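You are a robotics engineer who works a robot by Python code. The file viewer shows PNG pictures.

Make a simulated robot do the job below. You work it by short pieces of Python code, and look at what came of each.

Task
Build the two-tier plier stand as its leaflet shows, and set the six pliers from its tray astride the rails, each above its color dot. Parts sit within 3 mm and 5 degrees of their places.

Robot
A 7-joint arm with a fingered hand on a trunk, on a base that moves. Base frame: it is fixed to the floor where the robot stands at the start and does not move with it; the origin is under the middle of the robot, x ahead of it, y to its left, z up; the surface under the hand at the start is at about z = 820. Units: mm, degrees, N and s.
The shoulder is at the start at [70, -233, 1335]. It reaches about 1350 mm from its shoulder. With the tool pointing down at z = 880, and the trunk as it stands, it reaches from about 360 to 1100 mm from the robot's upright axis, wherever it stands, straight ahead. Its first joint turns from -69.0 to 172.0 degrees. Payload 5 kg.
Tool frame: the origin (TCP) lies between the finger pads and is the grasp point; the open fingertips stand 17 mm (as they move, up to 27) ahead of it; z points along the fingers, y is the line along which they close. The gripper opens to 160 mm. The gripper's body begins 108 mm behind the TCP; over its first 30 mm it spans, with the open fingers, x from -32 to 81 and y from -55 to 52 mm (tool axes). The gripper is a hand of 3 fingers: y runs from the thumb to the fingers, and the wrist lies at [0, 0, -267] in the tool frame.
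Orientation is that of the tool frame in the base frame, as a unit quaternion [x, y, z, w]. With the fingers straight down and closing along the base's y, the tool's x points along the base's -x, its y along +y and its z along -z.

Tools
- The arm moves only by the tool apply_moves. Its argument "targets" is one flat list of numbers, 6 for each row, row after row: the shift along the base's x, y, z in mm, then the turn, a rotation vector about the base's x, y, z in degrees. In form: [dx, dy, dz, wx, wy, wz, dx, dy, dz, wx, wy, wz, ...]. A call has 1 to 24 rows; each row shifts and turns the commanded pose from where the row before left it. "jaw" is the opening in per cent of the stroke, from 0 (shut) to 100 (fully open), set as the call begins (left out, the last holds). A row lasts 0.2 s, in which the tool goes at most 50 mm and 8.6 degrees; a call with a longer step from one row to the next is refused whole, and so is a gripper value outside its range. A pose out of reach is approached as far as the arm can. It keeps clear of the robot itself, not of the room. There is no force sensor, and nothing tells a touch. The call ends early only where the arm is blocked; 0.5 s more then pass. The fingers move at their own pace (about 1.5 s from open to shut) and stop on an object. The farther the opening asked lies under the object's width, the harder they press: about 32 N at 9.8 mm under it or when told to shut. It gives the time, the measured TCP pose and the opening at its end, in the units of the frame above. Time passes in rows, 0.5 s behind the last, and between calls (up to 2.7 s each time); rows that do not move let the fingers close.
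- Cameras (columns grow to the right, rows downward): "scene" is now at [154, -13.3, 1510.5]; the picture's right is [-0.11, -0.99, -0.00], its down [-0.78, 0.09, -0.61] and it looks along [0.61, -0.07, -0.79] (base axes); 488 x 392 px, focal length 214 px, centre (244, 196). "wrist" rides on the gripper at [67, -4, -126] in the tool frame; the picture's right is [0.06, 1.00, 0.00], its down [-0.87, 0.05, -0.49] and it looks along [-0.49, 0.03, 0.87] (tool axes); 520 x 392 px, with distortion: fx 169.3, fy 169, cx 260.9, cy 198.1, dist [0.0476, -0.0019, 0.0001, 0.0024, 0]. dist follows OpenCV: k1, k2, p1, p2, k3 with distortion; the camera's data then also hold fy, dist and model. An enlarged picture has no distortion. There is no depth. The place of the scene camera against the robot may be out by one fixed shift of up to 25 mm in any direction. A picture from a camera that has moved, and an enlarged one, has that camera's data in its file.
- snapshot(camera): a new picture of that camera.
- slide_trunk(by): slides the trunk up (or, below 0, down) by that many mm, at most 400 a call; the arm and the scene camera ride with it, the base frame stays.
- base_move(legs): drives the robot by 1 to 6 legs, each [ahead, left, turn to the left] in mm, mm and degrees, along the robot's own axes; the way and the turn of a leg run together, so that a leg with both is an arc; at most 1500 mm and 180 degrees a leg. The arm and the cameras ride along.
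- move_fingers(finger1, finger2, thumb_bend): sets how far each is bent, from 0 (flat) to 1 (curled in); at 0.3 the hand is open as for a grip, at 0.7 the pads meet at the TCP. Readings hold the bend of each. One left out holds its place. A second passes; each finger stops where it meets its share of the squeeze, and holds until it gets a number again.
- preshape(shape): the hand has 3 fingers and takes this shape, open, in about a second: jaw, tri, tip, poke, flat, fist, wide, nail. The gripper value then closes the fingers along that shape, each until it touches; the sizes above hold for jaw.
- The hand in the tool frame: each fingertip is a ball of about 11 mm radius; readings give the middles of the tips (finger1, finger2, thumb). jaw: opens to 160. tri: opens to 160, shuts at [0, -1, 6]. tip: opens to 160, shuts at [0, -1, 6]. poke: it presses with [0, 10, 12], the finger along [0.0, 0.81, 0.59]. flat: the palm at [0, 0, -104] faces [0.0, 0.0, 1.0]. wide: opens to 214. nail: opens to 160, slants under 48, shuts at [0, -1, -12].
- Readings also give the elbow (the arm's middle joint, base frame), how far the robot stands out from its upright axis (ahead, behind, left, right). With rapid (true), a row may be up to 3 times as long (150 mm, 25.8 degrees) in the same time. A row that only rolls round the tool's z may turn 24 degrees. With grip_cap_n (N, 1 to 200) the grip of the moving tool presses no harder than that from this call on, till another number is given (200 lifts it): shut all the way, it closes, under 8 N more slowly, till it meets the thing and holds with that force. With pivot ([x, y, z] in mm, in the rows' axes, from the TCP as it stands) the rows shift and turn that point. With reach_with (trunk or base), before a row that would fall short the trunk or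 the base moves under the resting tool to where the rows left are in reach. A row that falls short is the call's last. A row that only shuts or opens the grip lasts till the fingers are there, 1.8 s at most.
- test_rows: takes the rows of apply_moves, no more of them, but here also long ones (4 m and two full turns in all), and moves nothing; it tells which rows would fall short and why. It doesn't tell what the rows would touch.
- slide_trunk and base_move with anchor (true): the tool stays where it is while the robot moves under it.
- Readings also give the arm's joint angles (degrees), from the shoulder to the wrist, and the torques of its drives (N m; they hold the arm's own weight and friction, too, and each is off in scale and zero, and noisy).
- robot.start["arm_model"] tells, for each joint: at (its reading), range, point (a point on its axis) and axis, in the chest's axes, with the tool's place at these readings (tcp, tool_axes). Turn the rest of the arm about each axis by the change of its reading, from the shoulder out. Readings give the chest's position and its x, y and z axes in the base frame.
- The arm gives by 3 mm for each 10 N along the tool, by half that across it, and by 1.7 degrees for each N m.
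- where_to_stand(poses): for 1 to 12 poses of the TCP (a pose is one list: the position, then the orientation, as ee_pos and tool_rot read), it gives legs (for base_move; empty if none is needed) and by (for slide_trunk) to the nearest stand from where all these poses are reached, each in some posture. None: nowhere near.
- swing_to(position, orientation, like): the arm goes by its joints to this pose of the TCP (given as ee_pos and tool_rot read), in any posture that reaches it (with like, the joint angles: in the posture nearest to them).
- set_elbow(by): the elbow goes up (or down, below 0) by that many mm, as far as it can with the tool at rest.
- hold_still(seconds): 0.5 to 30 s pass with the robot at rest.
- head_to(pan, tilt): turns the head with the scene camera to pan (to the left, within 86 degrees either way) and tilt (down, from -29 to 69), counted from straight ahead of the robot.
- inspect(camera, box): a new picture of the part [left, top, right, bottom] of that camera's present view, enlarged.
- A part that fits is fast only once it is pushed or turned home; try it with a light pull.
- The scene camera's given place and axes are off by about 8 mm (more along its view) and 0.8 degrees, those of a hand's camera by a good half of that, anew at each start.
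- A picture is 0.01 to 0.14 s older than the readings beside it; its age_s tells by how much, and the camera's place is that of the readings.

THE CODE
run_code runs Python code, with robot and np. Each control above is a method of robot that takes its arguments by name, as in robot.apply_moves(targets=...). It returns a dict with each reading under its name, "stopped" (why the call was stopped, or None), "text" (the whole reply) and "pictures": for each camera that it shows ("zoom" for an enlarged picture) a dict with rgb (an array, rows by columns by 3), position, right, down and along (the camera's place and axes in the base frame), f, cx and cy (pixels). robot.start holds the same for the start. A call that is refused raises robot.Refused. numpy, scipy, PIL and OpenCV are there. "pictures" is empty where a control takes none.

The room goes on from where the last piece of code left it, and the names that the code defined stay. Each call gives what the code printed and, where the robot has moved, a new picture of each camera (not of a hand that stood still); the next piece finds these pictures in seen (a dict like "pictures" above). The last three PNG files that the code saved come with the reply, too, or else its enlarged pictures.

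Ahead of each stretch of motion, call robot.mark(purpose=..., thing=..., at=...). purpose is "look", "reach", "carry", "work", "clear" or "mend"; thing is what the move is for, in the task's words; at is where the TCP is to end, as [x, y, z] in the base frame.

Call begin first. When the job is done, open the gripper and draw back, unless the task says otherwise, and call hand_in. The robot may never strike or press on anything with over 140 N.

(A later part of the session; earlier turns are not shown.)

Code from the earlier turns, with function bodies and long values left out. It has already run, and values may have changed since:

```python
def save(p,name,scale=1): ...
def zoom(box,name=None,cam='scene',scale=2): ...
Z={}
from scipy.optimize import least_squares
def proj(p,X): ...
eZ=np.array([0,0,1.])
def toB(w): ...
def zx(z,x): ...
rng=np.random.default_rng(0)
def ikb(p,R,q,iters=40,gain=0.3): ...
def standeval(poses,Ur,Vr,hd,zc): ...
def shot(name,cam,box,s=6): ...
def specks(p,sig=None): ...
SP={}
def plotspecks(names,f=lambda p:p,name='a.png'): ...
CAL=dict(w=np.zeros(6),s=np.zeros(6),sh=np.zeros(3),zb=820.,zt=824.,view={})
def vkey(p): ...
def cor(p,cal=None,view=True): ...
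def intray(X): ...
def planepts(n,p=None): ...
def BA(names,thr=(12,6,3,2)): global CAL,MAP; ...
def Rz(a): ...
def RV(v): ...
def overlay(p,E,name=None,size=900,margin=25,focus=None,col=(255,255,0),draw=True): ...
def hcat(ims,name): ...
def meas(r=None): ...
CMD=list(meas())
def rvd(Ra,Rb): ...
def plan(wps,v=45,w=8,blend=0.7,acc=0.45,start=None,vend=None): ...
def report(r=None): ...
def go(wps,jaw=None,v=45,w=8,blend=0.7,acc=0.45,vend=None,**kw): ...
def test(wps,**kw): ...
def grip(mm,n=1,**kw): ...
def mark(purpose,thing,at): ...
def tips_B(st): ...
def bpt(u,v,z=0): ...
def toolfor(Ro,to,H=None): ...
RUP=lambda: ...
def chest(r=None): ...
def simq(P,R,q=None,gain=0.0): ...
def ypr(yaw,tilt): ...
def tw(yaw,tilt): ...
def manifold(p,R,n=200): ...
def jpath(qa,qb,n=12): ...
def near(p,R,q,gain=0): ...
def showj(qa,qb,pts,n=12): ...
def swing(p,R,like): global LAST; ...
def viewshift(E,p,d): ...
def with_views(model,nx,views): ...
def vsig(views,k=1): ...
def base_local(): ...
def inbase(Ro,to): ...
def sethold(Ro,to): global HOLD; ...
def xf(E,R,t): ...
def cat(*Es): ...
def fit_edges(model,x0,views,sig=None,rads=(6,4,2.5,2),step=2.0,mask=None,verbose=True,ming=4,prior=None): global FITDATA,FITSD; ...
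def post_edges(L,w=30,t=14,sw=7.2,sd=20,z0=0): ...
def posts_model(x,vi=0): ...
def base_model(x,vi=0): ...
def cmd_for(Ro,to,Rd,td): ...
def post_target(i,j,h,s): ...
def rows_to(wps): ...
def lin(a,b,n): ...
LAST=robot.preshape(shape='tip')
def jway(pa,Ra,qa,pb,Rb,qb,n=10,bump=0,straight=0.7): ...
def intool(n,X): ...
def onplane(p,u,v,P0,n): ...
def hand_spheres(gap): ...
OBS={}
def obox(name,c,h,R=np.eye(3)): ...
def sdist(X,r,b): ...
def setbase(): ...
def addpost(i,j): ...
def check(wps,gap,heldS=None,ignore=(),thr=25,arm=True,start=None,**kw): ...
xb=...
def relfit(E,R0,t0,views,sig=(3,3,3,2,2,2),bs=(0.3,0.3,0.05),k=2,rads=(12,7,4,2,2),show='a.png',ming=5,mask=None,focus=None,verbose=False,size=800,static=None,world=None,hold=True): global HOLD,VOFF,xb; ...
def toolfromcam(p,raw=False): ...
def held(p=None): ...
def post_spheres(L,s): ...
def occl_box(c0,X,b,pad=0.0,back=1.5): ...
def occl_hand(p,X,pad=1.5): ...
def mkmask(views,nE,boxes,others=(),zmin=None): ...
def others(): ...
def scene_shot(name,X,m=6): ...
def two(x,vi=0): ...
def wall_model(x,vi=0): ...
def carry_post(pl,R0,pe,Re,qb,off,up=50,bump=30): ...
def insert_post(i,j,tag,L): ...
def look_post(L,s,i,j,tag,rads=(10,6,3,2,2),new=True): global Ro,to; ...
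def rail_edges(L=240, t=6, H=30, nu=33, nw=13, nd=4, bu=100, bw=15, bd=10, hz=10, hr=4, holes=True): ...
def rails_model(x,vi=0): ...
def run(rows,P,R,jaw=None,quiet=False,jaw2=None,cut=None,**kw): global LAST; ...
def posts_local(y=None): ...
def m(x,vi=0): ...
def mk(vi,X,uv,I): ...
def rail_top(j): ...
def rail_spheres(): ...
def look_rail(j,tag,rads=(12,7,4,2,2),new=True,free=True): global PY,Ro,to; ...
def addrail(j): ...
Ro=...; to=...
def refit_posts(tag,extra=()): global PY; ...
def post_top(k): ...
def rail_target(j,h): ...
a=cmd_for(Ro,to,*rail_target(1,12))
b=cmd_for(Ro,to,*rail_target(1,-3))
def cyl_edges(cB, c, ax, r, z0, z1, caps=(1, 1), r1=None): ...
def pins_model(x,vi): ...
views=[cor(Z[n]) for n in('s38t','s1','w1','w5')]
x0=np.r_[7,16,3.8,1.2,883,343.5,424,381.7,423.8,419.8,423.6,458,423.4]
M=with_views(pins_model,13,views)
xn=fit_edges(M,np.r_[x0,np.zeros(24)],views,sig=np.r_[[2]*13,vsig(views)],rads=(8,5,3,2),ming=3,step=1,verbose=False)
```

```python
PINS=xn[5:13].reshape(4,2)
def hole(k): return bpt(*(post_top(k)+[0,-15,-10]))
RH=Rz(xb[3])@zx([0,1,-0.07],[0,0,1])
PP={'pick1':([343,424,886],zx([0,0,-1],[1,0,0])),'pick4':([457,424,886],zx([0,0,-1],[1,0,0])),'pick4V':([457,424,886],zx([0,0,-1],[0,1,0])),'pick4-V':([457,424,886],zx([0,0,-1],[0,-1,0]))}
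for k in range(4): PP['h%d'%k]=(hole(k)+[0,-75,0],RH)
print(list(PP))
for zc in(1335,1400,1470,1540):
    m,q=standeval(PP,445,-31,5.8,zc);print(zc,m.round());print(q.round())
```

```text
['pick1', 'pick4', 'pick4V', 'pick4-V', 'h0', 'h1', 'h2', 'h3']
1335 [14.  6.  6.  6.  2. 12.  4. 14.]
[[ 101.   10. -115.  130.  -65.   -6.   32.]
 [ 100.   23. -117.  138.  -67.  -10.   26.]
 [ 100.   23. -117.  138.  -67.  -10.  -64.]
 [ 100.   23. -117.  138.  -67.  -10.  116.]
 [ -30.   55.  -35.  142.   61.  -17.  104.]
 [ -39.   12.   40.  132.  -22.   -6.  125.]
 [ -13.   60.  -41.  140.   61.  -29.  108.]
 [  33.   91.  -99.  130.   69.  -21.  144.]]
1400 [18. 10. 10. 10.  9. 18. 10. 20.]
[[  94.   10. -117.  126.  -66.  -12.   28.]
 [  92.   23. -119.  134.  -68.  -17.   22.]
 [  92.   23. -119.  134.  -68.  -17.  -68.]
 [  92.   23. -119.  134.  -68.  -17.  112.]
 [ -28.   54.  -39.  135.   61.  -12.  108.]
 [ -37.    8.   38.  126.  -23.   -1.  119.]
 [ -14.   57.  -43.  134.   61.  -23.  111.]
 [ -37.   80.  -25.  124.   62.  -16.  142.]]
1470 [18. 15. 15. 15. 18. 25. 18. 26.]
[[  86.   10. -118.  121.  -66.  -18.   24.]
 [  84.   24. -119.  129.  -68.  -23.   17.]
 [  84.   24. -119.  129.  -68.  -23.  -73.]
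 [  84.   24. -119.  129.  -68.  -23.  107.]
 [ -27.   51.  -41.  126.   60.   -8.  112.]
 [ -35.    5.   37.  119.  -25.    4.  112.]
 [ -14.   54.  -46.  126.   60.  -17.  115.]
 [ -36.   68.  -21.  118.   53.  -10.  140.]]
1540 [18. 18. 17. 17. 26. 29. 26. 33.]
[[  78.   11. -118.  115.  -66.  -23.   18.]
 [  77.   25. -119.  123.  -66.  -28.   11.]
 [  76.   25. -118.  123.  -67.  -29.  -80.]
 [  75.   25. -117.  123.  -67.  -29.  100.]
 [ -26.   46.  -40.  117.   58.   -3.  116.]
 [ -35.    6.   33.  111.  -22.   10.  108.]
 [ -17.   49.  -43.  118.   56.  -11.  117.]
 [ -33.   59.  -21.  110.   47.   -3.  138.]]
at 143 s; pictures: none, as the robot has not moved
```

```python
RPK=zx([0,0,-1],[-1,-1,0])
PP={'pick1':([343,424,886],RPK),'pick4':([457,424,886],RPK)}
for k in range(4): PP['h%d'%k]=(hole(k)+[0,-75,0],RH)
PP['div1']=([138,654,870],zx([0,0,-1],[0,-1,0]));PP['div2']=([142,730,870],zx([0,0,-1],[1,0,0]));PP['div4']=([463,760,870],zx([0,0,-1],[0,-1,0]));PP['divp']=([875,694,1020],zx([0,0,-1],[1,0,0]));PP['divpV']=([875,694,1020],zx([0,0,-1],[0,-1,0]))
def manif2(p,R,Ur,Vr,hd,zc,n=150):
    Rc=Rz(90+hd);c=np.array([Ur,Vr,zc])+Rc@[7,0,0]
    q0=np.c_[rng.uniform(-20,130,n),rng.uniform(-10,100,n),rng.uniform(-140,30,n),rng.uniform(60,130,n),rng.uniform(-70,70,n),rng.uniform(-100,100,n),rng.uniform(-160,160,n)]
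    q,ok,m,pts=ikb(np.tile(Rc.T@(np.array(p)-c),(n,1)),np.tile(Rc.T@R,(n,1,1)),q0,iters=40,gain=0)
    q=q[ok];el=(pts[ok][:,3]@Rc.T+c);i=np.argsort(q[:,2]);q=q[i];el=el[i];keep=[0] if len(q) else []
    for j in range(1,len(q)):
        if min(np.abs(q[j]-q[k]).max() for k in keep)>20: keep.append(j)
    return np.c_[q[keep],el[keep]].round()
for st in[(445,-200,5.8,1335),(445,-31,5.8,1500),(445,-160,5.8,1450)]:
    print(st,standeval(PP,*st)[0].round())
    for n in('pick1','h2','h1'): print(n);print(manif2(*PP[n],*st))
```

```text
(445, -200, 5.8, 1335) [17. 17. 15. 24. 20. 27. 13.  4. 16. 10. 10.]
pick1
[[ 122.   -3. -146.  114.  -28.   11.  157.  572.  378. 1607.]
 [ 110.   10. -128.  113.  -52.    6.  149.  684.  430. 1504.]
 [  93.   18. -106.  111.  -75.   -2.  143.  753.  449. 1357.]]
h2
[[  78.   60. -136.  123.   83.  -47.  135. 1107.  235. 1249.]
 [  63.   65. -115.  124.   73.  -44.  133. 1134.  178. 1200.]
 [  43.   66.  -90.  124.   64.  -41.  130. 1146.  123. 1147.]
 [  25.   64.  -67.  125.   56.  -39.  128. 1144.   72. 1094.]
 [   8.   59.  -44.  125.   46.  -37.  124. 1124.   14. 1029.]
 [  -4.   47.  -23.  126.   32.  -35.  119. 1065.  -56.  941.]
 [  -9.   27.   -3.  126.   11.  -33.  111.  923. -122.  835.]
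 [  -7.    6.   13.  126.  -11.  -33.  103.  739. -132.  779.]
 [   2.  -16.   34.  125.  -35.  -35.   93.  527.  -68.  793.]
 [  96.  -22.  136.  125.   52. -104.  -93.  429.  402. 1368.]]
h1
[[  83.   82. -146.  120.   69.  -26.  152. 1208.   47. 1293.]
 [  63.   84. -124.  120.   65.  -25.  151. 1213.   20. 1278.]
 [  43.   85. -102.  120.   62.  -24.  150. 1215.    4. 1268.]
 [  23.   85.  -81.  120.   60.  -23.  150. 1217.  -10. 1259.]
 [   5.   84.  -60.  120.   58.  -23.  149. 1218.  -24. 1249.]
 [ -17.   82.  -36.  120.   54.  -22.  148. 1218.  -51. 1229.]
 [ -34.   72.  -10.  121.   42.  -19.  144. 1204. -122. 1167.]
 [ -32.   44.   14.  122.    9.  -15.  133. 1079. -245.  977.]
 [ -24.   25.   26.  122.  -14.  -15.  125.  935. -250.  862.]
 [ -10.    5.   44.  121.  -42.  -19.  116.  749. -163.  782.]
 [   8.   -8.   64.  120.  -67.  -25.  109.  614.  -19.  783.]]
(445, -31, 5.8, 1500) [14. 15. 22. 28. 21. 29. 17. 16. 19. 14. 13.]
pick1
[[ 104.   -9. -146.  121.  -32.  -12.  166.  503.  590. 1606.]
 [  92.    4. -130.  120.  -53.  -16.  160.  623.  624. 1500.]
 [  77.   13. -112.  118.  -74.  -23.  155.  710.  607. 1365.]]
h2
[[  19.   60.  -91.  121.   83.  -22.  120. 1125.  211. 1208.]
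 [  -3.   57.  -61.  122.   69.  -17.  118. 1121.  108. 1171.]
 [ -19.   49.  -38.  123.   54.  -14.  115. 1086.    9. 1129.]
 [ -29.   36.  -18.  124.   35.  -10.  110. 1003.  -94. 1077.]
 [ -32.   16.    1.  124.   11.   -8.  103.  846. -173. 1022.]
 [ -29.   -3.   17.  124.  -13.   -8.   97.  670. -176.  991.]
 [ -21.  -19.   34.  124.  -35.  -10.   91.  519. -116.  988.]]
h1
[[   6.   75.  -89.  112.   83.  -10.  143. 1195.  138. 1319.]
 [ -26.   71.  -48.  113.   70.   -5.  141. 1194.   46. 1301.]
 [ -43.   61.  -20.  114.   55.    0.  137. 1165.  -57. 1267.]
 [ -47.   35.    8.  116.   20.    7.  126. 1023. -213. 1162.]
 [ -43.   19.   22.  116.   -2.    8.  118.  897. -244. 1089.]
 [ -34.    4.   36.  116.  -25.    6.  110.  762. -216. 1021.]
 [ -22.   -8.   53.  115.  -48.    2.  103.  643. -130.  973.]
 [  -4.  -16.   76.  113.  -73.   -6.   96.  552.   21.  952.]
 [ 169.  106.  113.  112.   77.   -8.  142. 1197.   95. 1312.]]
(445, -160, 5.8, 1450) [16. 17. 23. 30. 26. 33. 14.  7. 18. 13. 13.]
pick1
[[ 109.   -2. -144.  112.  -33.    0.  155.  573.  467. 1603.]
 [  97.   10. -126.  111.  -55.   -6.  148.  681.  494. 1495.]
 [  81.   18. -106.  109.  -75.  -14.  142.  748.  484. 1363.]]
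h2
[[  53.   59. -117.  116.   83.  -37.  131. 1105.  223. 1246.]
 [  38.   61.  -97.  117.   74.  -33.  129. 1121.  163. 1209.]
 [  22.   61.  -76.  118.   66.  -30.  127. 1124.  105. 1170.]
 [   6.   57.  -54.  118.   55.  -27.  124. 1112.   37. 1121.]
 [  -7.   48.  -34.  119.   43.  -24.  119. 1072.  -38. 1061.]
 [ -15.   32.  -13.  120.   24.  -20.  112.  970. -126.  980.]
 [ -17.   13.    5.  120.    2.  -19.  103.  807. -173.  916.]
 [ -12.   -8.   24.  120.  -22.  -20.   93.  611. -149.  897.]
 [  81.  -22.  134.  118.   63. -114. -102.  432.  433. 1345.]]
h1
[[  60.   72. -137.  110.   83.  -24.  151. 1177.  140. 1331.]
 [  43.   76. -115.  111.   76.  -21.  150. 1191.   92. 1316.]
 [  26.   77.  -95.  111.   71.  -18.  149. 1196.   58. 1303.]
 [   9.   76.  -75.  111.   67.  -16.  147. 1199.   24. 1289.]
 [ -10.   74.  -51.  112.   60.  -14.  145. 1197.  -20. 1266.]
 [ -30.   63.  -20.  113.   45.   -9.  140. 1172. -116. 1205.]
 [ -34.   39.    7.  114.   15.   -4.  128. 1047. -239. 1072.]
 [ -30.   24.   20.  114.   -5.   -3.  120.  927. -261.  991.]
 [ -21.    7.   36.  114.  -28.   -5.  111.  777. -221.  921.]
 [  -6.   -7.   56.  113.  -54.  -12.  101.  631. -104.  891.]
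 [  11.  -15.   77.  111.  -75.  -20.   95.  550.   37.  911.]
 [ 169.  106.  130.  112.   60.  -14.  145. 1197.  -23. 1265.]]
at 143 s; pictures: none, as the robot has not moved
```

```python
mark('clear','rail',CMD[0]+[0,0,70])
run(*rows_to([(CMD[0]+[-0.6,0,2.5],CMD[1])]),quiet=True)
grip(24,quiet=True)
go([(CMD[0]+[0,0,65],None)],vend=0.8)
def drive(leg,**kw):
    global LAST
    p0,R0=meas();b0=np.array(LAST['robot x, y, heading'])
    LAST=robot.base_move(legs=[[float(v) for v in leg]],**kw);b1=np.array(LAST['robot x, y, heading'])
    if not kw.get('anchor'):
        D=Rz(b1[2]-b0[2]);CMD[0]=toB([*b1[:2],0])+D@(CMD[0]-toB([*b0[:2],0]));CMD[1]=D@CMD[1]
    print('robot',toB([*b1[:2],0]),b1[2]-32);report()
mark('reach','pin',[343,424,886])
drive([-169,17,0])
```

```text
t 147.0 pos [ 839.21  693.11 1055.5 ] err [-0.14 -2.41 -0.25] rot err [0.01 0.14 0.21] gap 22.6 stopped None 
 q [127.8, 55.7, -133.0, 106.8, -78.2, 20.7, -43.3] tau [39.03, -18.4, 18.26, -4.7, -0.18, 0.19, -0.01] 
 tips [[15.5, 22.8, 7.3], [-14.9, 22.0, 5.9], [0.1, -23.5, 4.2]] [0.64, 0.64, 0.65]
robot [ 444.94 -195.25    0.  ] 6.0
t 148.9 pos [ 838.61  524.39 1056.9 ] err [ 2.2  -8.61  1.15] rot err [0.07 0.05 0.11] gap 22.6 stopped None 
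 q [127.8, 55.7, -133.0, 106.9, -78.2, 20.7, -43.2] tau [37.03, -19.44, 18.24, -2.77, -0.1, 0.07, 0.06] 
 tips [[15.5, 22.8, 7.3], [-14.9, 22.0, 5.9], [0.1, -23.5, 4.2]] [0.64, 0.64, 0.65]
at 149 s; pictures: scene, wrist
```

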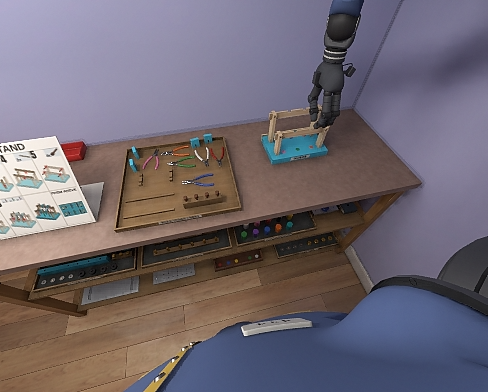

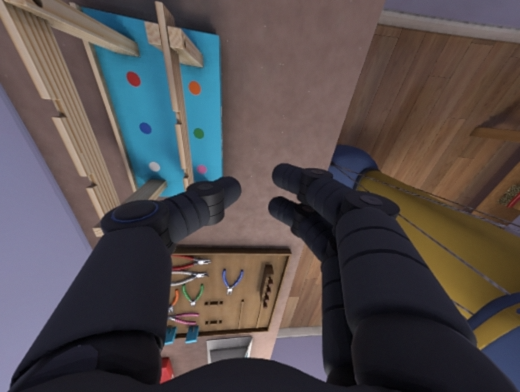

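```python
print(Z['s38t']['st']['robot x, y, heading'],Z['s38t']['st']['chest position'],LAST['robot x, y, heading'],LAST['chest position'])
CMD[0]=meas()[0]+np.array([0.3,1.5,-0.5])
shot('w39','wrist',[0,0,400,340],s=5);shot('s39','scene',[110,95,345,240])
SP.pop('w39',None);plotspecks(['s5','s2t','w39','s39'],f=lambda p:cor(p))
```

```text
[209.4, -394.3, 37.8] [217.5, -396.1, 1329.2] [70.2, -480.8, 38.0] [75.8, -484.1, 1328.2]
s5 55
s2t 26
w39 33
s39 71
at 149 s; pictures: a.png
```

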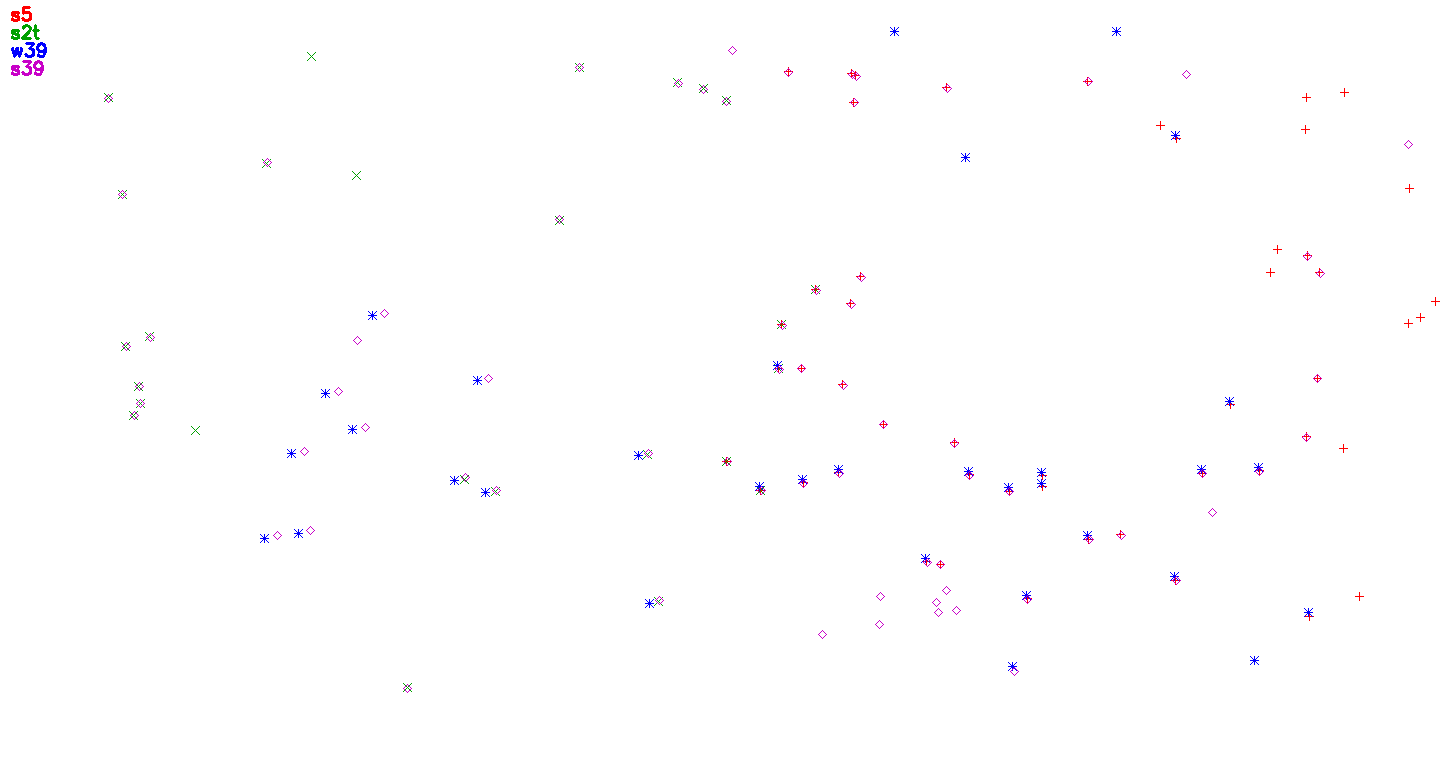

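```python
NAMES=['s2t','s2m','w1','w2','s1','w3','s3','s5','w5','w11','s11','w8','s39','w39','w28']
BA(NAMES,(5,3,2))
OBS.pop('pins');obox('block',[400,423.9,842.6],[72,11,17],Rz(-.35))
for k in range(4): obox('pin%d'%k,[*PINS[k],871.5],[7,7,12],Rz(45))
RPK=zx([0,0,-1],[-1,-1,0])@RV([-4.0,0,0])
def pin_grip(k): return np.array([*PINS[k],880.3])-RPK@[0,4.2,5.3]
g=pin_grip(0);p0,R0=CMD
print(rvd(RPK,R0))
mid=Rz(-75)@R0
wp=[((p0+g)/2+[0,0,30],mid),(g+[0,0,60],RPK),(g+[0,0,16],RPK)]
check(wp,16,thr=40,w=8.4);t=test(wp,w=8.4)
rows,P,R=plan(wp,w=8.4);print(simq(P,R,gain=0.1)[::4].round())
```

```text
tracks 99 obs 405
w [ 3.66 -0.23  4.47  0.28  0.47 -0.03] [0.19 0.21 0.38 0.03 0.03 0.05]
s [-7.5   0.95 -2.12  0.22  0.58 -0.09] [0.93 3.53 4.41 0.04 0.05 0.05]
sh [ 2.2  10.18 -2.03] [1.   1.13 5.58] z 819.72 825.71 [0.32 0.33]
  s2t 26 rms 0.07 [ 0.02 -0.02  0.17 -0.   -0.    0.  ]
  s2m 60 rms 0.11 [ 0.02 -0.02  0.17 -0.   -0.    0.  ]
  w1 36 rms 0.13 [ 0.19  0.45 -0.28  0.05 -0.05 -0.01]
  w2 22 rms 0.05 [ 0.35 -0.18 -0.23 -0.02 -0.04 -0.03]
  s1 31 rms 0.14 [-0.1  -0.02 -0.25 -0.01 -0.   -0.  ]
  w3 8 rms 0.09 [-0.01  0.62  0.74  0.06  0.03  0.04]
  s3 29 rms 0.09 [-0.09 -0.12  0.04  0.   -0.01 -0.  ]
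  s5 55 rms 0.09 [-0.06  0.05 -0.06 -0.   -0.01 -0.  ]
  w5 7 rms 0.07 [-0.13  0.19 -0.04  0.02  0.01 -0.01]
  w11 10 rms 0.03 [-0.27 -0.32  0.26 -0.03  0.02 -0.  ]
  s11 10 rms 0.06 [ 0.01 -0.05  0.08  0.    0.01 -0.01]
  w8 4 rms 0.18 [ 0.03 -0.17  0.02 -0.01  0.01 -0.01]
  s39 68 rms 0.11 [0.17 0.25 0.01 0.   0.   0.  ]
  w39 31 rms 0.07 [ 0.15 -0.27 -0.33 -0.05 -0.02  0.02]
  w28 8 rms 0.05 [-0.29 -0.34 -0.15 -0.04  0.01  0.02]
[   0.67   -2.42 -138.24]
20 rows; nearest (mm,row,part): {'pin0': (6.7, 20, 1), 'pin1': (11.8, 20, 3), 'block': (24.8, 20, 3)}
20 rows: every row is in reach
fingertips at the last pose, as now bent (base frame): [[531.0, -43.0, 895.0], [560.0, -51.0, 896.0], [535.0, -92.0, 894.0]]
[[ 127.   55. -133.  107.  -77.   21.  -39.    1. 1513.]
 [ 121.   52. -125.  113.  -73.   19.    4.    1. 1496.]
 [ 114.   47. -119.  118.  -69.   13.   48.    1. 1477.]
 [ 109.   37. -114.  121.  -67.    7.   93.    1. 1466.]
 [ 106.   22. -112.  118.  -66.    2.  137.    1. 1458.]]
at 149 s; pictures: scene, wrist
```

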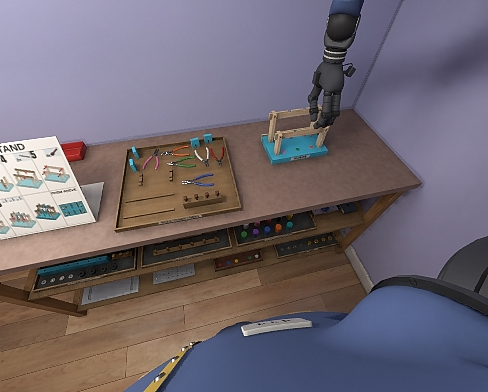

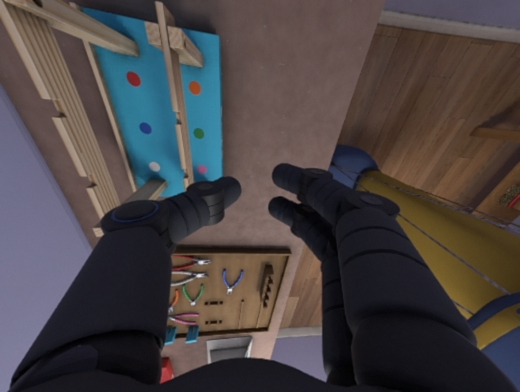

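```python
views=[cor(Z[n]) for n in('s2t','s1','w1','w5')]
M=with_views(pins_model,13,views)
xn=fit_edges(M,np.r_[xn[:13],np.zeros(24)],views,sig=np.r_[[2]*13,vsig(views)],rads=(5,3,2),ming=3,step=1,verbose=False);PINS=xn[5:13].reshape(4,2);print(xn[:13])
g=pin_grip(0)
wp=[((p0+g)/2+[0,0,30],mid),(g+[0,0,60],RPK),(g+[0,0,16],RPK)]
mark('reach','pin',g)
go(wp,jaw=17/1.6,w=8.4,vend=0.25)
shot('w40','wrist',[130,60,390,320],s=5);scene_shot('s40',np.array([[320,400,830],[480,450,830],[320,400,950],[400,450,950.]]),8)
save(Z['w40'],'a.png',0.8);save(Z['s40'],'b.png',2)
```

```text
[  6.94  14.41   3.98   1.87 883.94 342.62 424.91 380.56 424.7  418.52 424.49 456.47 424.26]
t 154.0 pos [346.   419.73 901.4 ] err [ 0.15 -1.95  0.11] rot err [-0.12 -0.15 -0.1 ] gap 16.6 stopped None 
 q [100.4, 18.3, -111.7, 116.3, -67.2, -2.5, 147.2] tau [47.99, 0.25, 17.93, -1.08, 0.27, -0.18, -0.27] 
 tips [[15.1, 18.8, 6.0], [-14.9, 18.6, 6.1], [0.4, -20.9, 5.5]] [0.66, 0.66, 0.66]
at 154 s; pictures: scene, wrist, a.png, b.png
```

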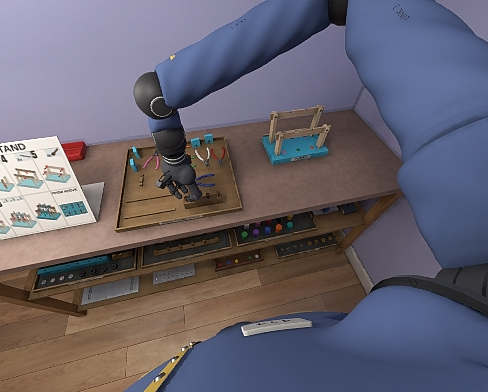

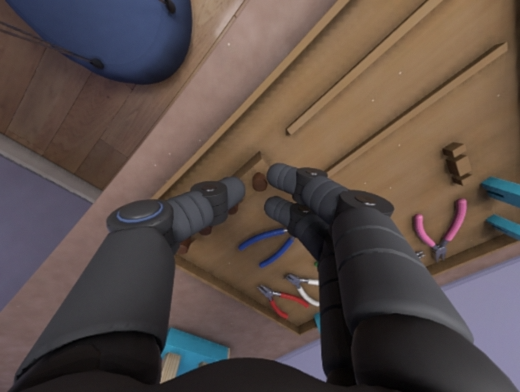

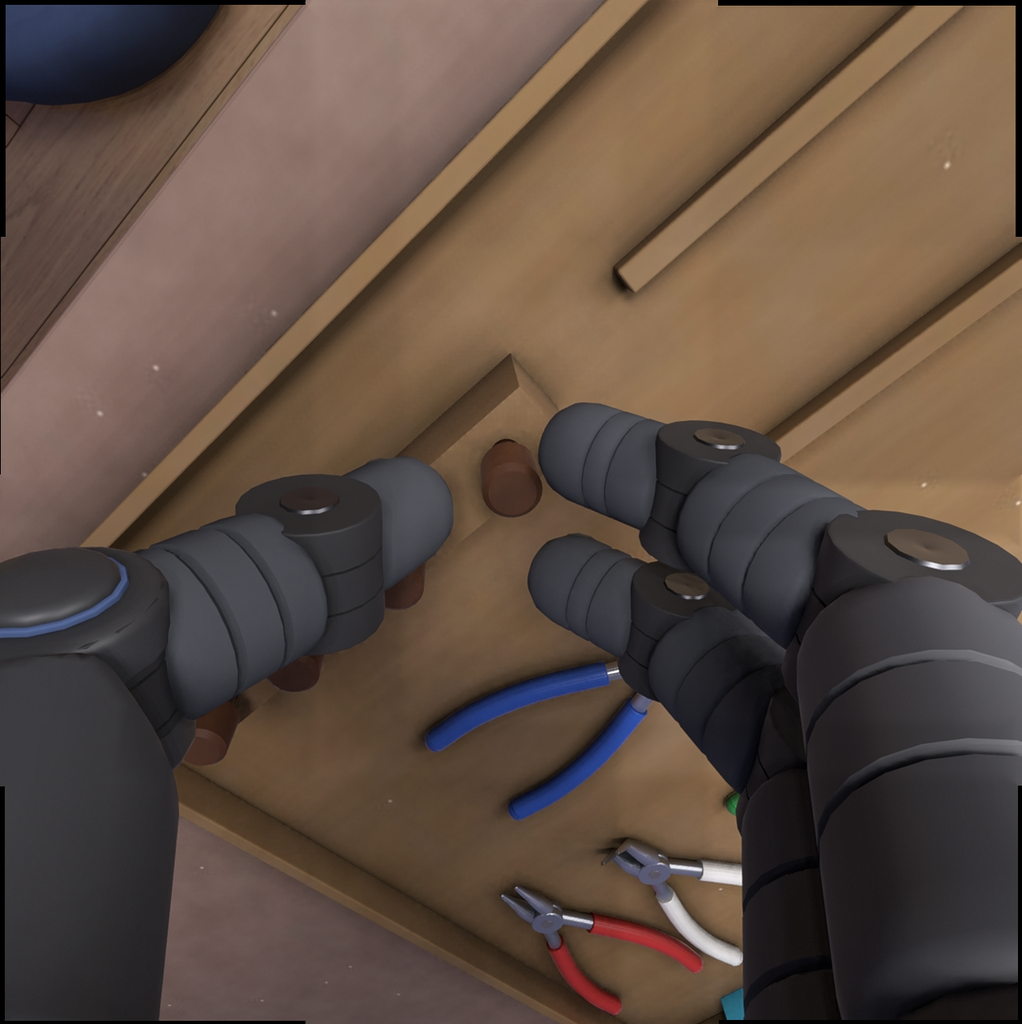

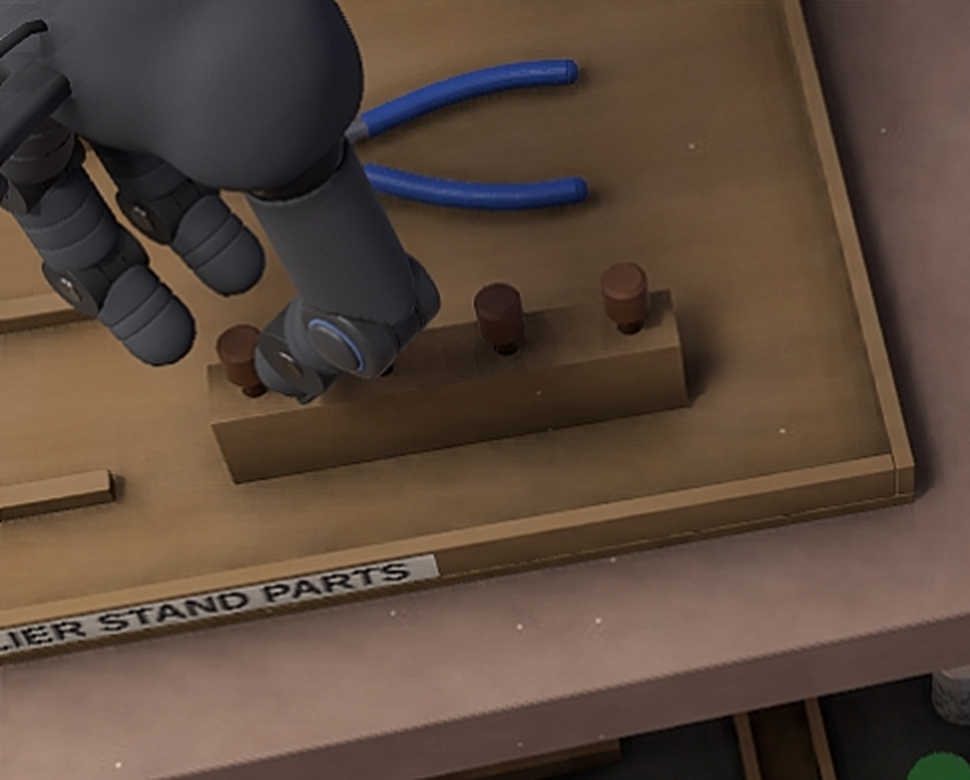

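```python
def localize(n,k=2,thr=4):
    p0=Z[n];CAL['view'].pop(vkey(p0),None);SP[n]=specks(p0)
    if len(SP[n])==0: print('no specks');return cor(p0)
    p=cor(p0);X=planepts(n,p);A=toB(MAP);D=np.linalg.norm(X[:,None,:2]-A[None,:,:2],axis=2);j=D.argmin(1);ok=D.min(1)<thr
    if ok.sum()<2: print('few specks',ok.sum());return p
    sig=vsig([p],k)
    def res(v,raw=False):
        c=dict(CAL);c['view']={vkey(p0):v};e=(proj(cor(p0,c),MAP[j[ok]])-SP[n][ok,:2])/0.5
        if raw: return e*0.5
        nn=np.linalg.norm(e,axis=1,keepdims=True);return np.r_[(e/np.sqrt(np.sqrt(1+(nn/2)**2))).ravel(),v/sig]
    v=least_squares(res,np.zeros(6)).x;CAL['view'][vkey(p0)]=v
    print('localize',n,int(ok.sum()),'specks',toB(v[:3]),v[3:],'med px %.2f'%np.median(np.linalg.norm(res(v,True),axis=1)));return cor(p0)
v=localize('w40');pt,Rt=toolfromcam(v);print('tool',pt,'cmd',CMD[0],'pin in tool',Rt.T@(np.array([*PINS[0],880.3])-pt))
views=[v];overlay(v,pins_model(xn[:13],0),'a.png',800)
d=g-pt;print('move',d)
```

```text
localize w40 8 specks [-0.16 -0.35 -0.17] [-0.01  0.08 -0.02] med px 0.04
tool [347.18 421.25 901.4 ] cmd [345.85 421.68 901.29] pin in tool [ 0.63  4.39 21.43]
move [ -1.33   0.43 -16.1 ]
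at 154 s; pictures: a.png
```

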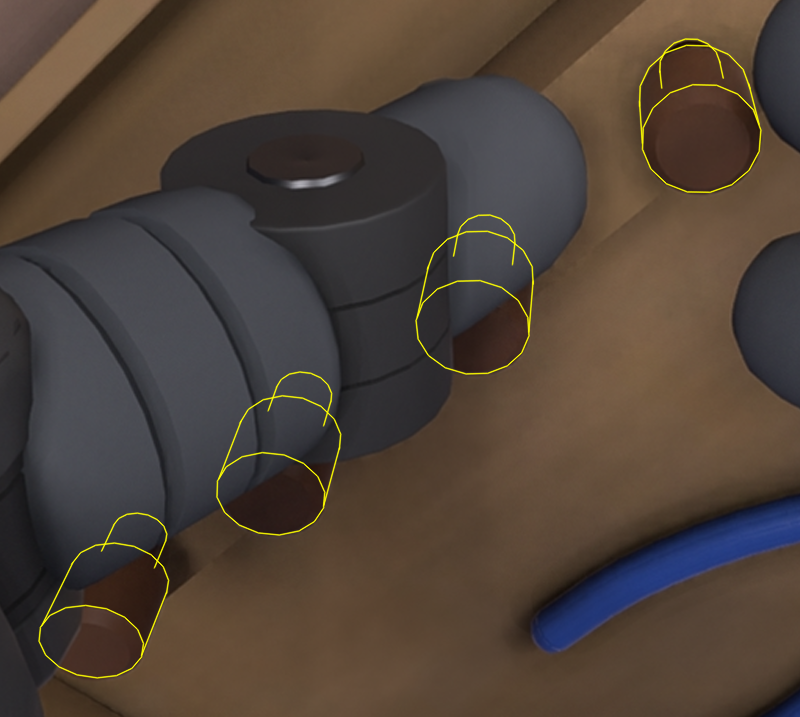

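```python
go([(CMD[0]+d*[0.7,0.7,1],None)],v=10,acc=0.8,vend=0.4)
grip(0,grip_cap_n=12)
shot('w41','wrist',[130,60,390,320],s=5);scene_shot('s41',np.array([[320,400,830],[480,450,830],[320,400,950],[400,450,950.]]),8)
p=zoom([220,150,300,230],'a.png',cam='wrist');save(Z['s41'],'b.png',2)
```

```text
t 154.9 pos [345.24 422.67 883.6 ] err [ 0.33  0.69 -1.59] rot err [-0.12 -0.15 -0.1 ] gap 16.6 stopped None 
 q [100.2, 17.8, -112.8, 115.7, -66.2, -3.0, 146.9] tau [50.01, -0.43, 18.8, 0.71, 0.66, -0.17, 0.12] 
 tips [[15.1, 18.8, 6.0], [-14.9, 18.6, 6.1], [0.4, -20.9, 5.5]] [0.66, 0.66, 0.66]
t 156.3 pos [346.47 421.43 883.7 ] err [ 1.56 -0.55 -1.49] rot err [-0.28 -0.17 -0.1 ] gap 0.1 stopped None 
 q [100.1, 17.8, -112.8, 115.8, -66.2, -3.0, 147.0] tau [51.61, 0.89, 19.51, -0.36, 1.06, -0.98, -0.15] 
 tips [[15.0, 7.1, 5.1], [-14.8, 9.0, 5.6], [-0.2, -10.5, 4.0]] [0.71, 0.71, 0.7]
at 156 s; pictures: scene, wrist, a.png, b.png
```

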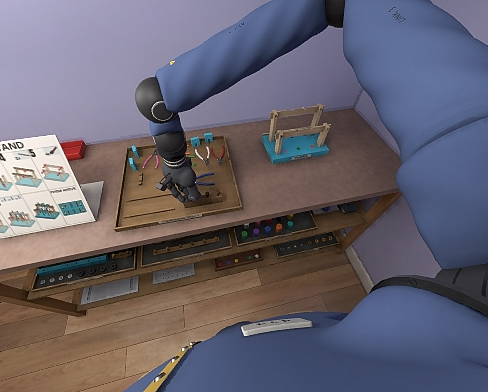

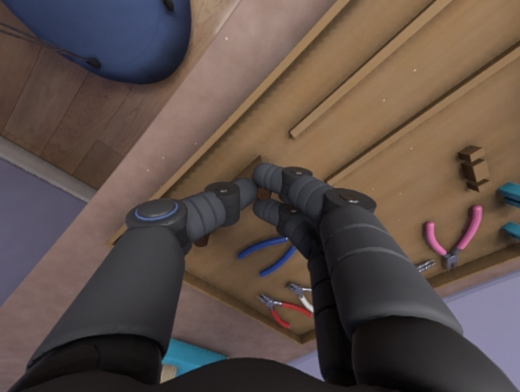

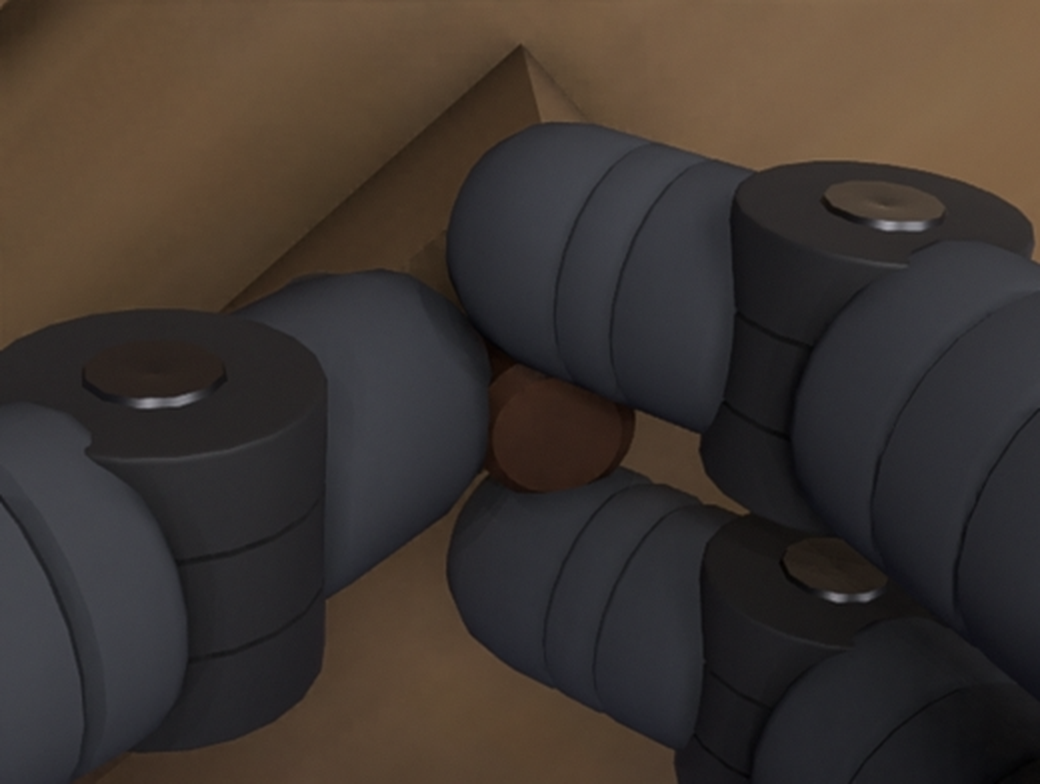

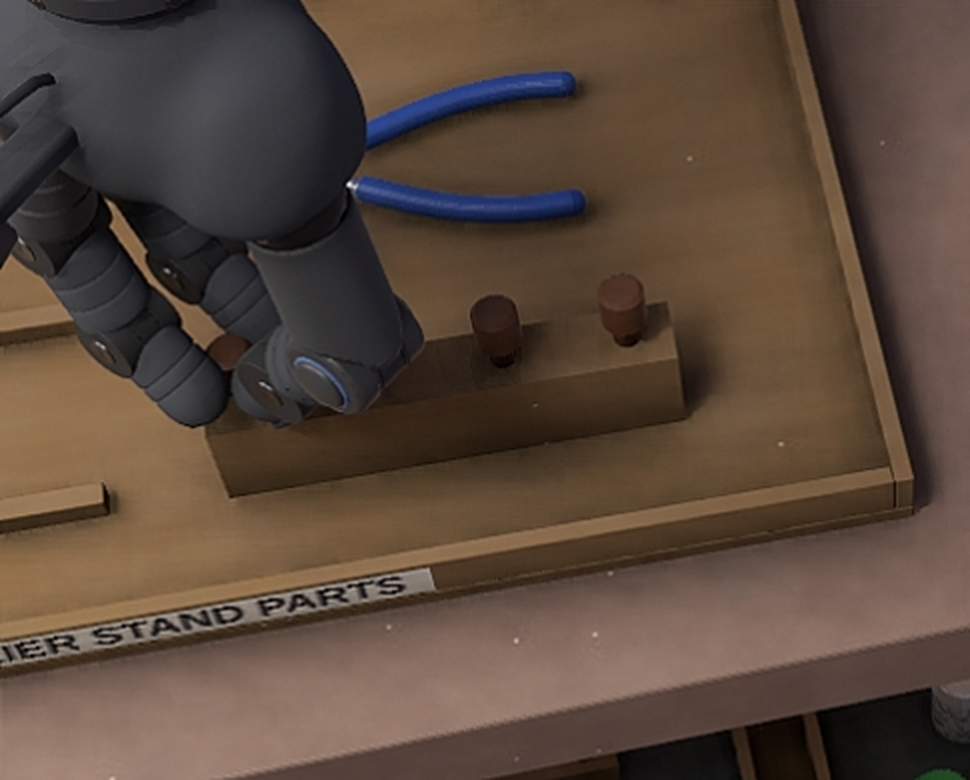

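```python
grip(1.5,grip_cap_n=12)
p=zoom([220,150,300,230],'a.png',cam='wrist');shot('w42','wrist',[130,60,390,320],s=5)
v=localize('w42');pt,Rt=toolfromcam(v);print('tool',pt,'cmd',CMD[0],'pin in tool',Rt.T@(np.array([*PINS[0],880.3])-pt))
```

```text
t 156.7 pos [346.56 421.38 883.6 ] err [ 1.64 -0.6  -1.59] rot err [-0.19 -0.24  0.01] gap 0.1 stopped None 
 q [100.1, 17.8, -112.9, 115.7, -66.3, -2.9, 146.9] tau [53.42, -1.8, 19.13, -2.5, 0.99, -1.23, -0.18] 
 tips [[15.5, 6.1, 4.5], [-14.8, 9.0, 5.6], [-0.7, -8.8, 3.4]] [0.72, 0.71, 0.7]
localize w42 5 specks [-0.17 -0.05 -0.1 ] [ 0.13 -0.06 -0.01] med px 0.40
tool [347.02 421.05 884.52] cmd [344.91 421.98 885.19] pin in tool [0.38 5.55 4.59]
at 157 s; pictures: scene, wrist, a.png
```

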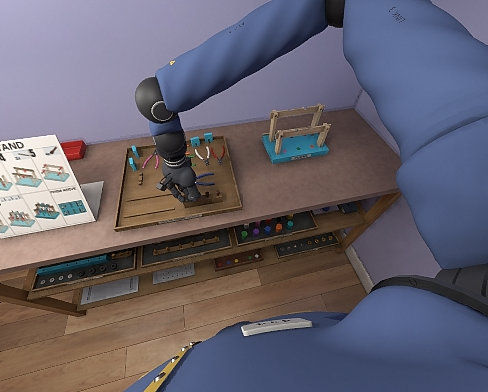

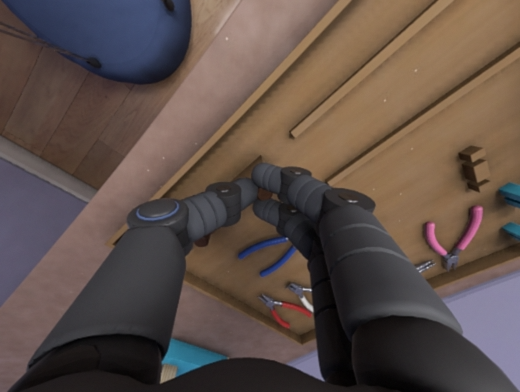

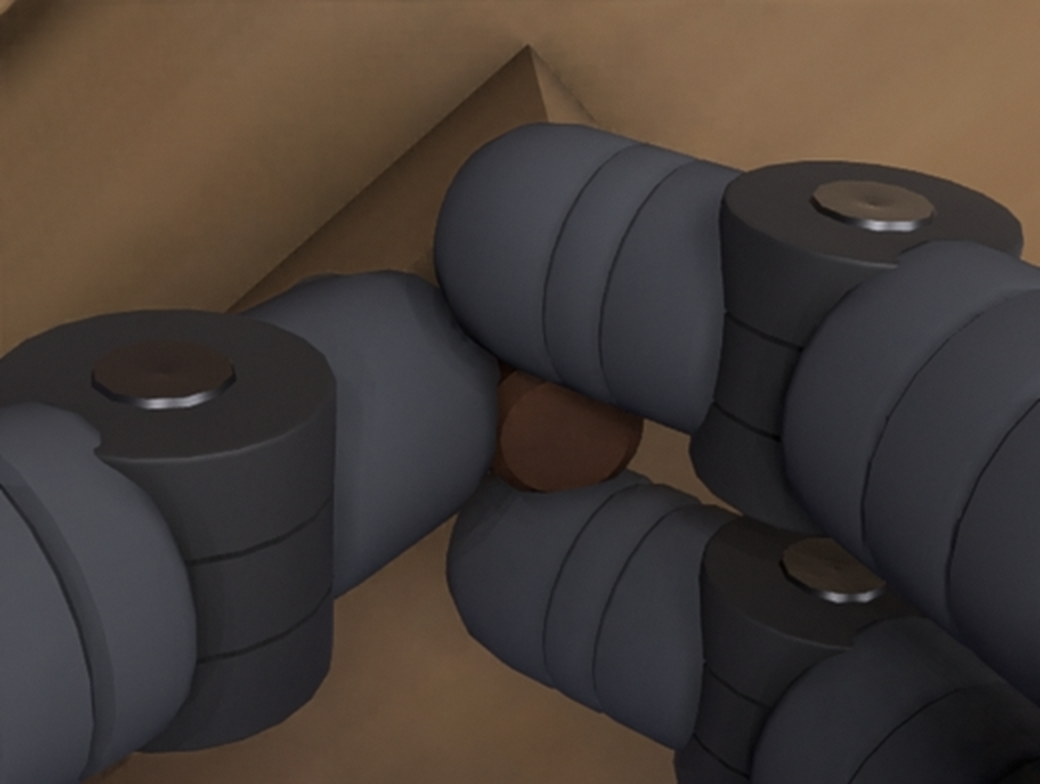

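```python
mark('mend','pin',CMD[0])
grip(10,grip_cap_n=200)
grip(2.7)
p=zoom([220,150,300,230],'a.png',cam='wrist');shot('w43','wrist',[130,60,390,320],s=5)
v=localize('w43');pt,Rt=toolfromcam(v);print('tool',pt,'cmd',CMD[0],'pin in tool',Rt.T@(np.array([*PINS[0],880.3])-pt))
```

```text
t 157.9 pos [344.59 422.38 885.5 ] err [-0.33  0.4   0.31] rot err [-0.12 -0.15 -0.1 ] gap 10.0 stopped None 
 q [100.2, 17.8, -112.8, 115.7, -66.2, -3.0, 146.9] tau [49.8, 0.33, 16.7, 0.04, 0.32, -0.4, -0.26] 
 tips [[15.2, 15.8, 7.0], [-14.9, 16.6, 7.2], [0.1, -17.4, 4.6]] [0.67, 0.67, 0.67]
t 158.8 pos [346.48 421.07 884.2 ] err [ 1.57 -0.91 -0.99] rot err [-0.28 -0.17  0.02] gap 0.1 stopped None 
 q [100.1, 17.8, -112.8, 115.8, -66.2, -3.0, 147.0] tau [52.33, 1.73, 19.3, -3.94, 0.42, -1.36, 0.08] 
 tips [[15.0, 3.4, 2.8], [-15.4, 1.5, 2.9], [0.2, -5.9, 1.8]] [0.73, 0.73, 0.73]
localize w43 4 specks [ 0.32 -0.03 -3.29] [-0.21 -0.24 -0.04] med px 2.73
tool [348.2  420.71 881.76] cmd [344.91 421.98 885.19] pin in tool [0.98 6.81 1.87]
at 159 s; pictures: scene, wrist, a.png
```

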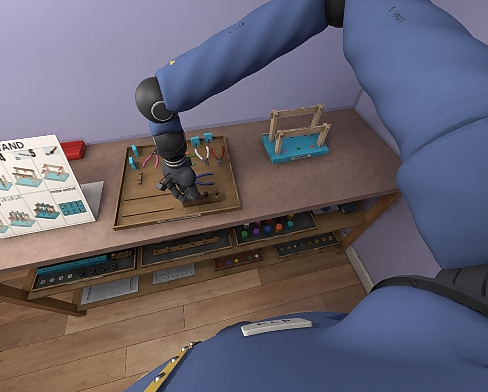

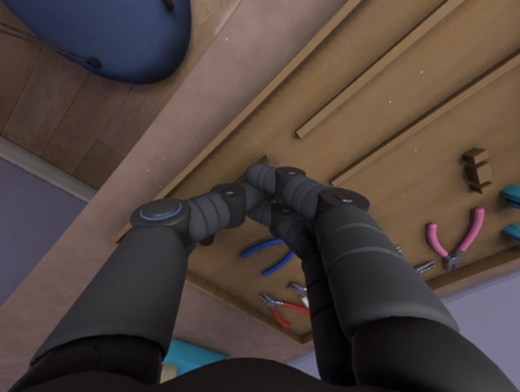

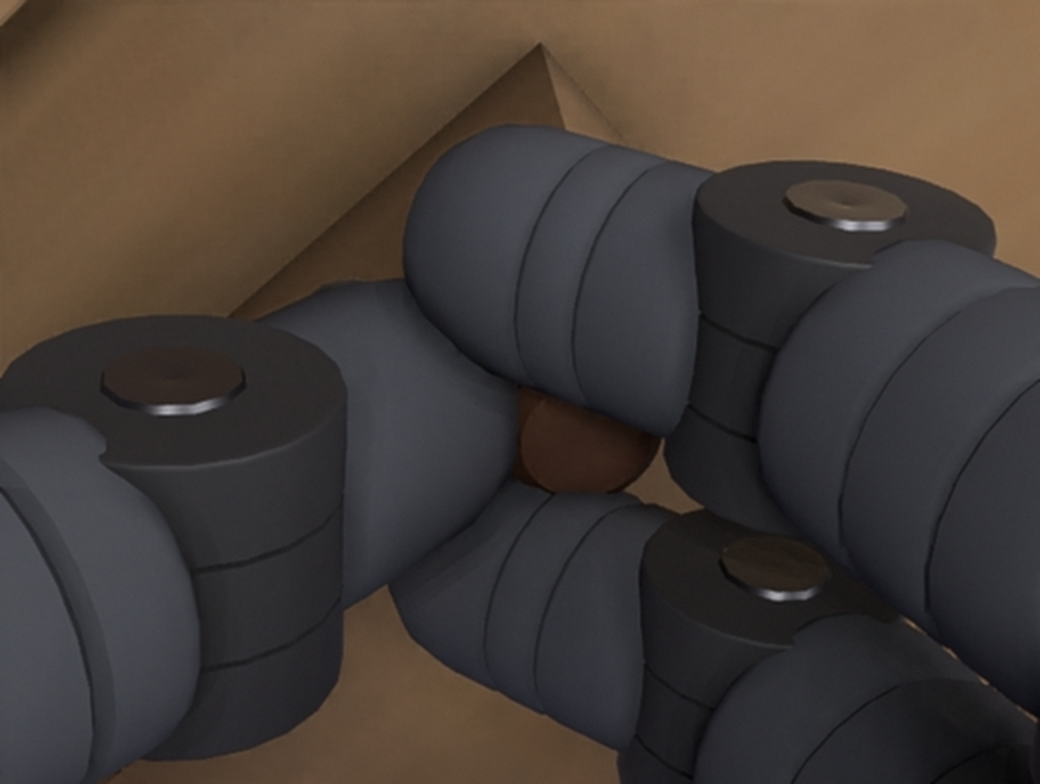

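```python
grip(14)
shot('w44','wrist',[130,20,420,320],s=5);shot('s44','scene',[110,125,250,240])
CAL['view'].pop(vkey(Z['w43']),None)
def tray_shift(n):
    p0=Z[n];SP[n]=specks(p0);p=cor(p0);X=planepts(n,p);A=toB(MAP);t=intray(X)
    D=np.linalg.norm(X[:,None,:2]-A[None,:,:2],axis=2);j=D.argmin(1)
    for i in range(len(X)):
        if D[i].min()<8: print(n,'tray' if t[i] else 'bench',X[i,:2].round(),(X[i]-A[j[i]])[:2])
tray_shift('w44');tray_shift('s44')
p=zoom([220,150,300,230],'a.png',cam='wrist');save(Z['s44'],'b.png',1.3)
```

```text
t 160.5 pos [344.12 422.2  885.  ] err [-0.79  0.22 -0.19] rot err [-0.12 -0.15 -0.1 ] gap 16.5 stopped None 
 q [100.2, 17.8, -112.8, 115.7, -66.2, -3.0, 146.9] tau [49.05, 0.8, 18.7, -0.55, 0.34, -0.34, 0.0] 
 tips [[15.7, 19.9, 6.4], [-15.8, 18.6, 7.9], [-0.1, -19.2, 5.0]] [0.66, 0.66, 0.66]
w44 bench [289. 328.] [-0.01 -0.12]
w44 tray [206. 460.] [-4.27  4.22]
w44 tray [201. 525.] [-3.62  4.01]
w44 bench [431. 347.] [-0.35  0.28]
w44 tray [251. 544.] [-3.61  3.42]
w44 tray [230. 574.] [-3.17  3.49]
w44 tray [246. 616.] [-2.82  3.16]
w44 tray [484. 521.] [-4.56  1.47]
w44 bench [582. 494.] [-1.14  0.22]
w44 bench [597. 595.] [-1.5  -0.18]
s44 bench [660. 840.] [ 1.07 -0.69]
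s44 bench [662. 840.] [-0.73  0.29]
s44 bench [606. 843.] [ 0.01 -0.27]
s44 bench [661. 817.] [0.1  0.02]
s44 bench [514. 833.] [ 0.06 -0.07]
s44 bench [536. 828.] [ 0.05 -0.32]
s44 bench [432. 846.] [0.   0.01]
s44 bench [555. 818.] [ 0.06 -0.22]
s44 bench [ 39. 820.] [ 0.19 -0.23]
s44 tray [414. 715.] [-1.22  2.22]
s44 tray [173. 765.] [-0.61  4.99]
s44 bench [601. 631.] [ 0.06 -0.29]
s44 bench [ 51. 739.] [ 0.2  -0.23]
s44 bench [598. 595.] [ 0.08 -0.35]
s44 bench [ 74. 621.] [ 0.15 -0.25]
s44 bench [555. 517.] [ 0.09 -0.27]
s44 tray [230. 575.] [-2.74  4.25]
s44 tray [485. 521.] [-3.38  1.39]
s44 bench [ 54. 613.] [ 0.07 -0.28]
s44 bench [584. 493.] [ 0.08 -0.32]
s44 bench [ 65. 580.] [ 0.18 -0.27]
s44 bench [ 66. 565.] [ 0.14 -0.29]
s44 tray [201. 526.] [-3.36  4.63]
s44 bench [ 61. 555.] [ 0.04 -0.19]
s44 tray [493. 400.] [-4.81  1.25]
s44 tray [206. 460.] [-4.03  4.54]
s44 tray [178. 456.] [-4.17  4.87]
s44 bench [289. 328.] [ 0.16 -0.3 ]
at 161 s; pictures: scene, wrist, a.png, b.png
```

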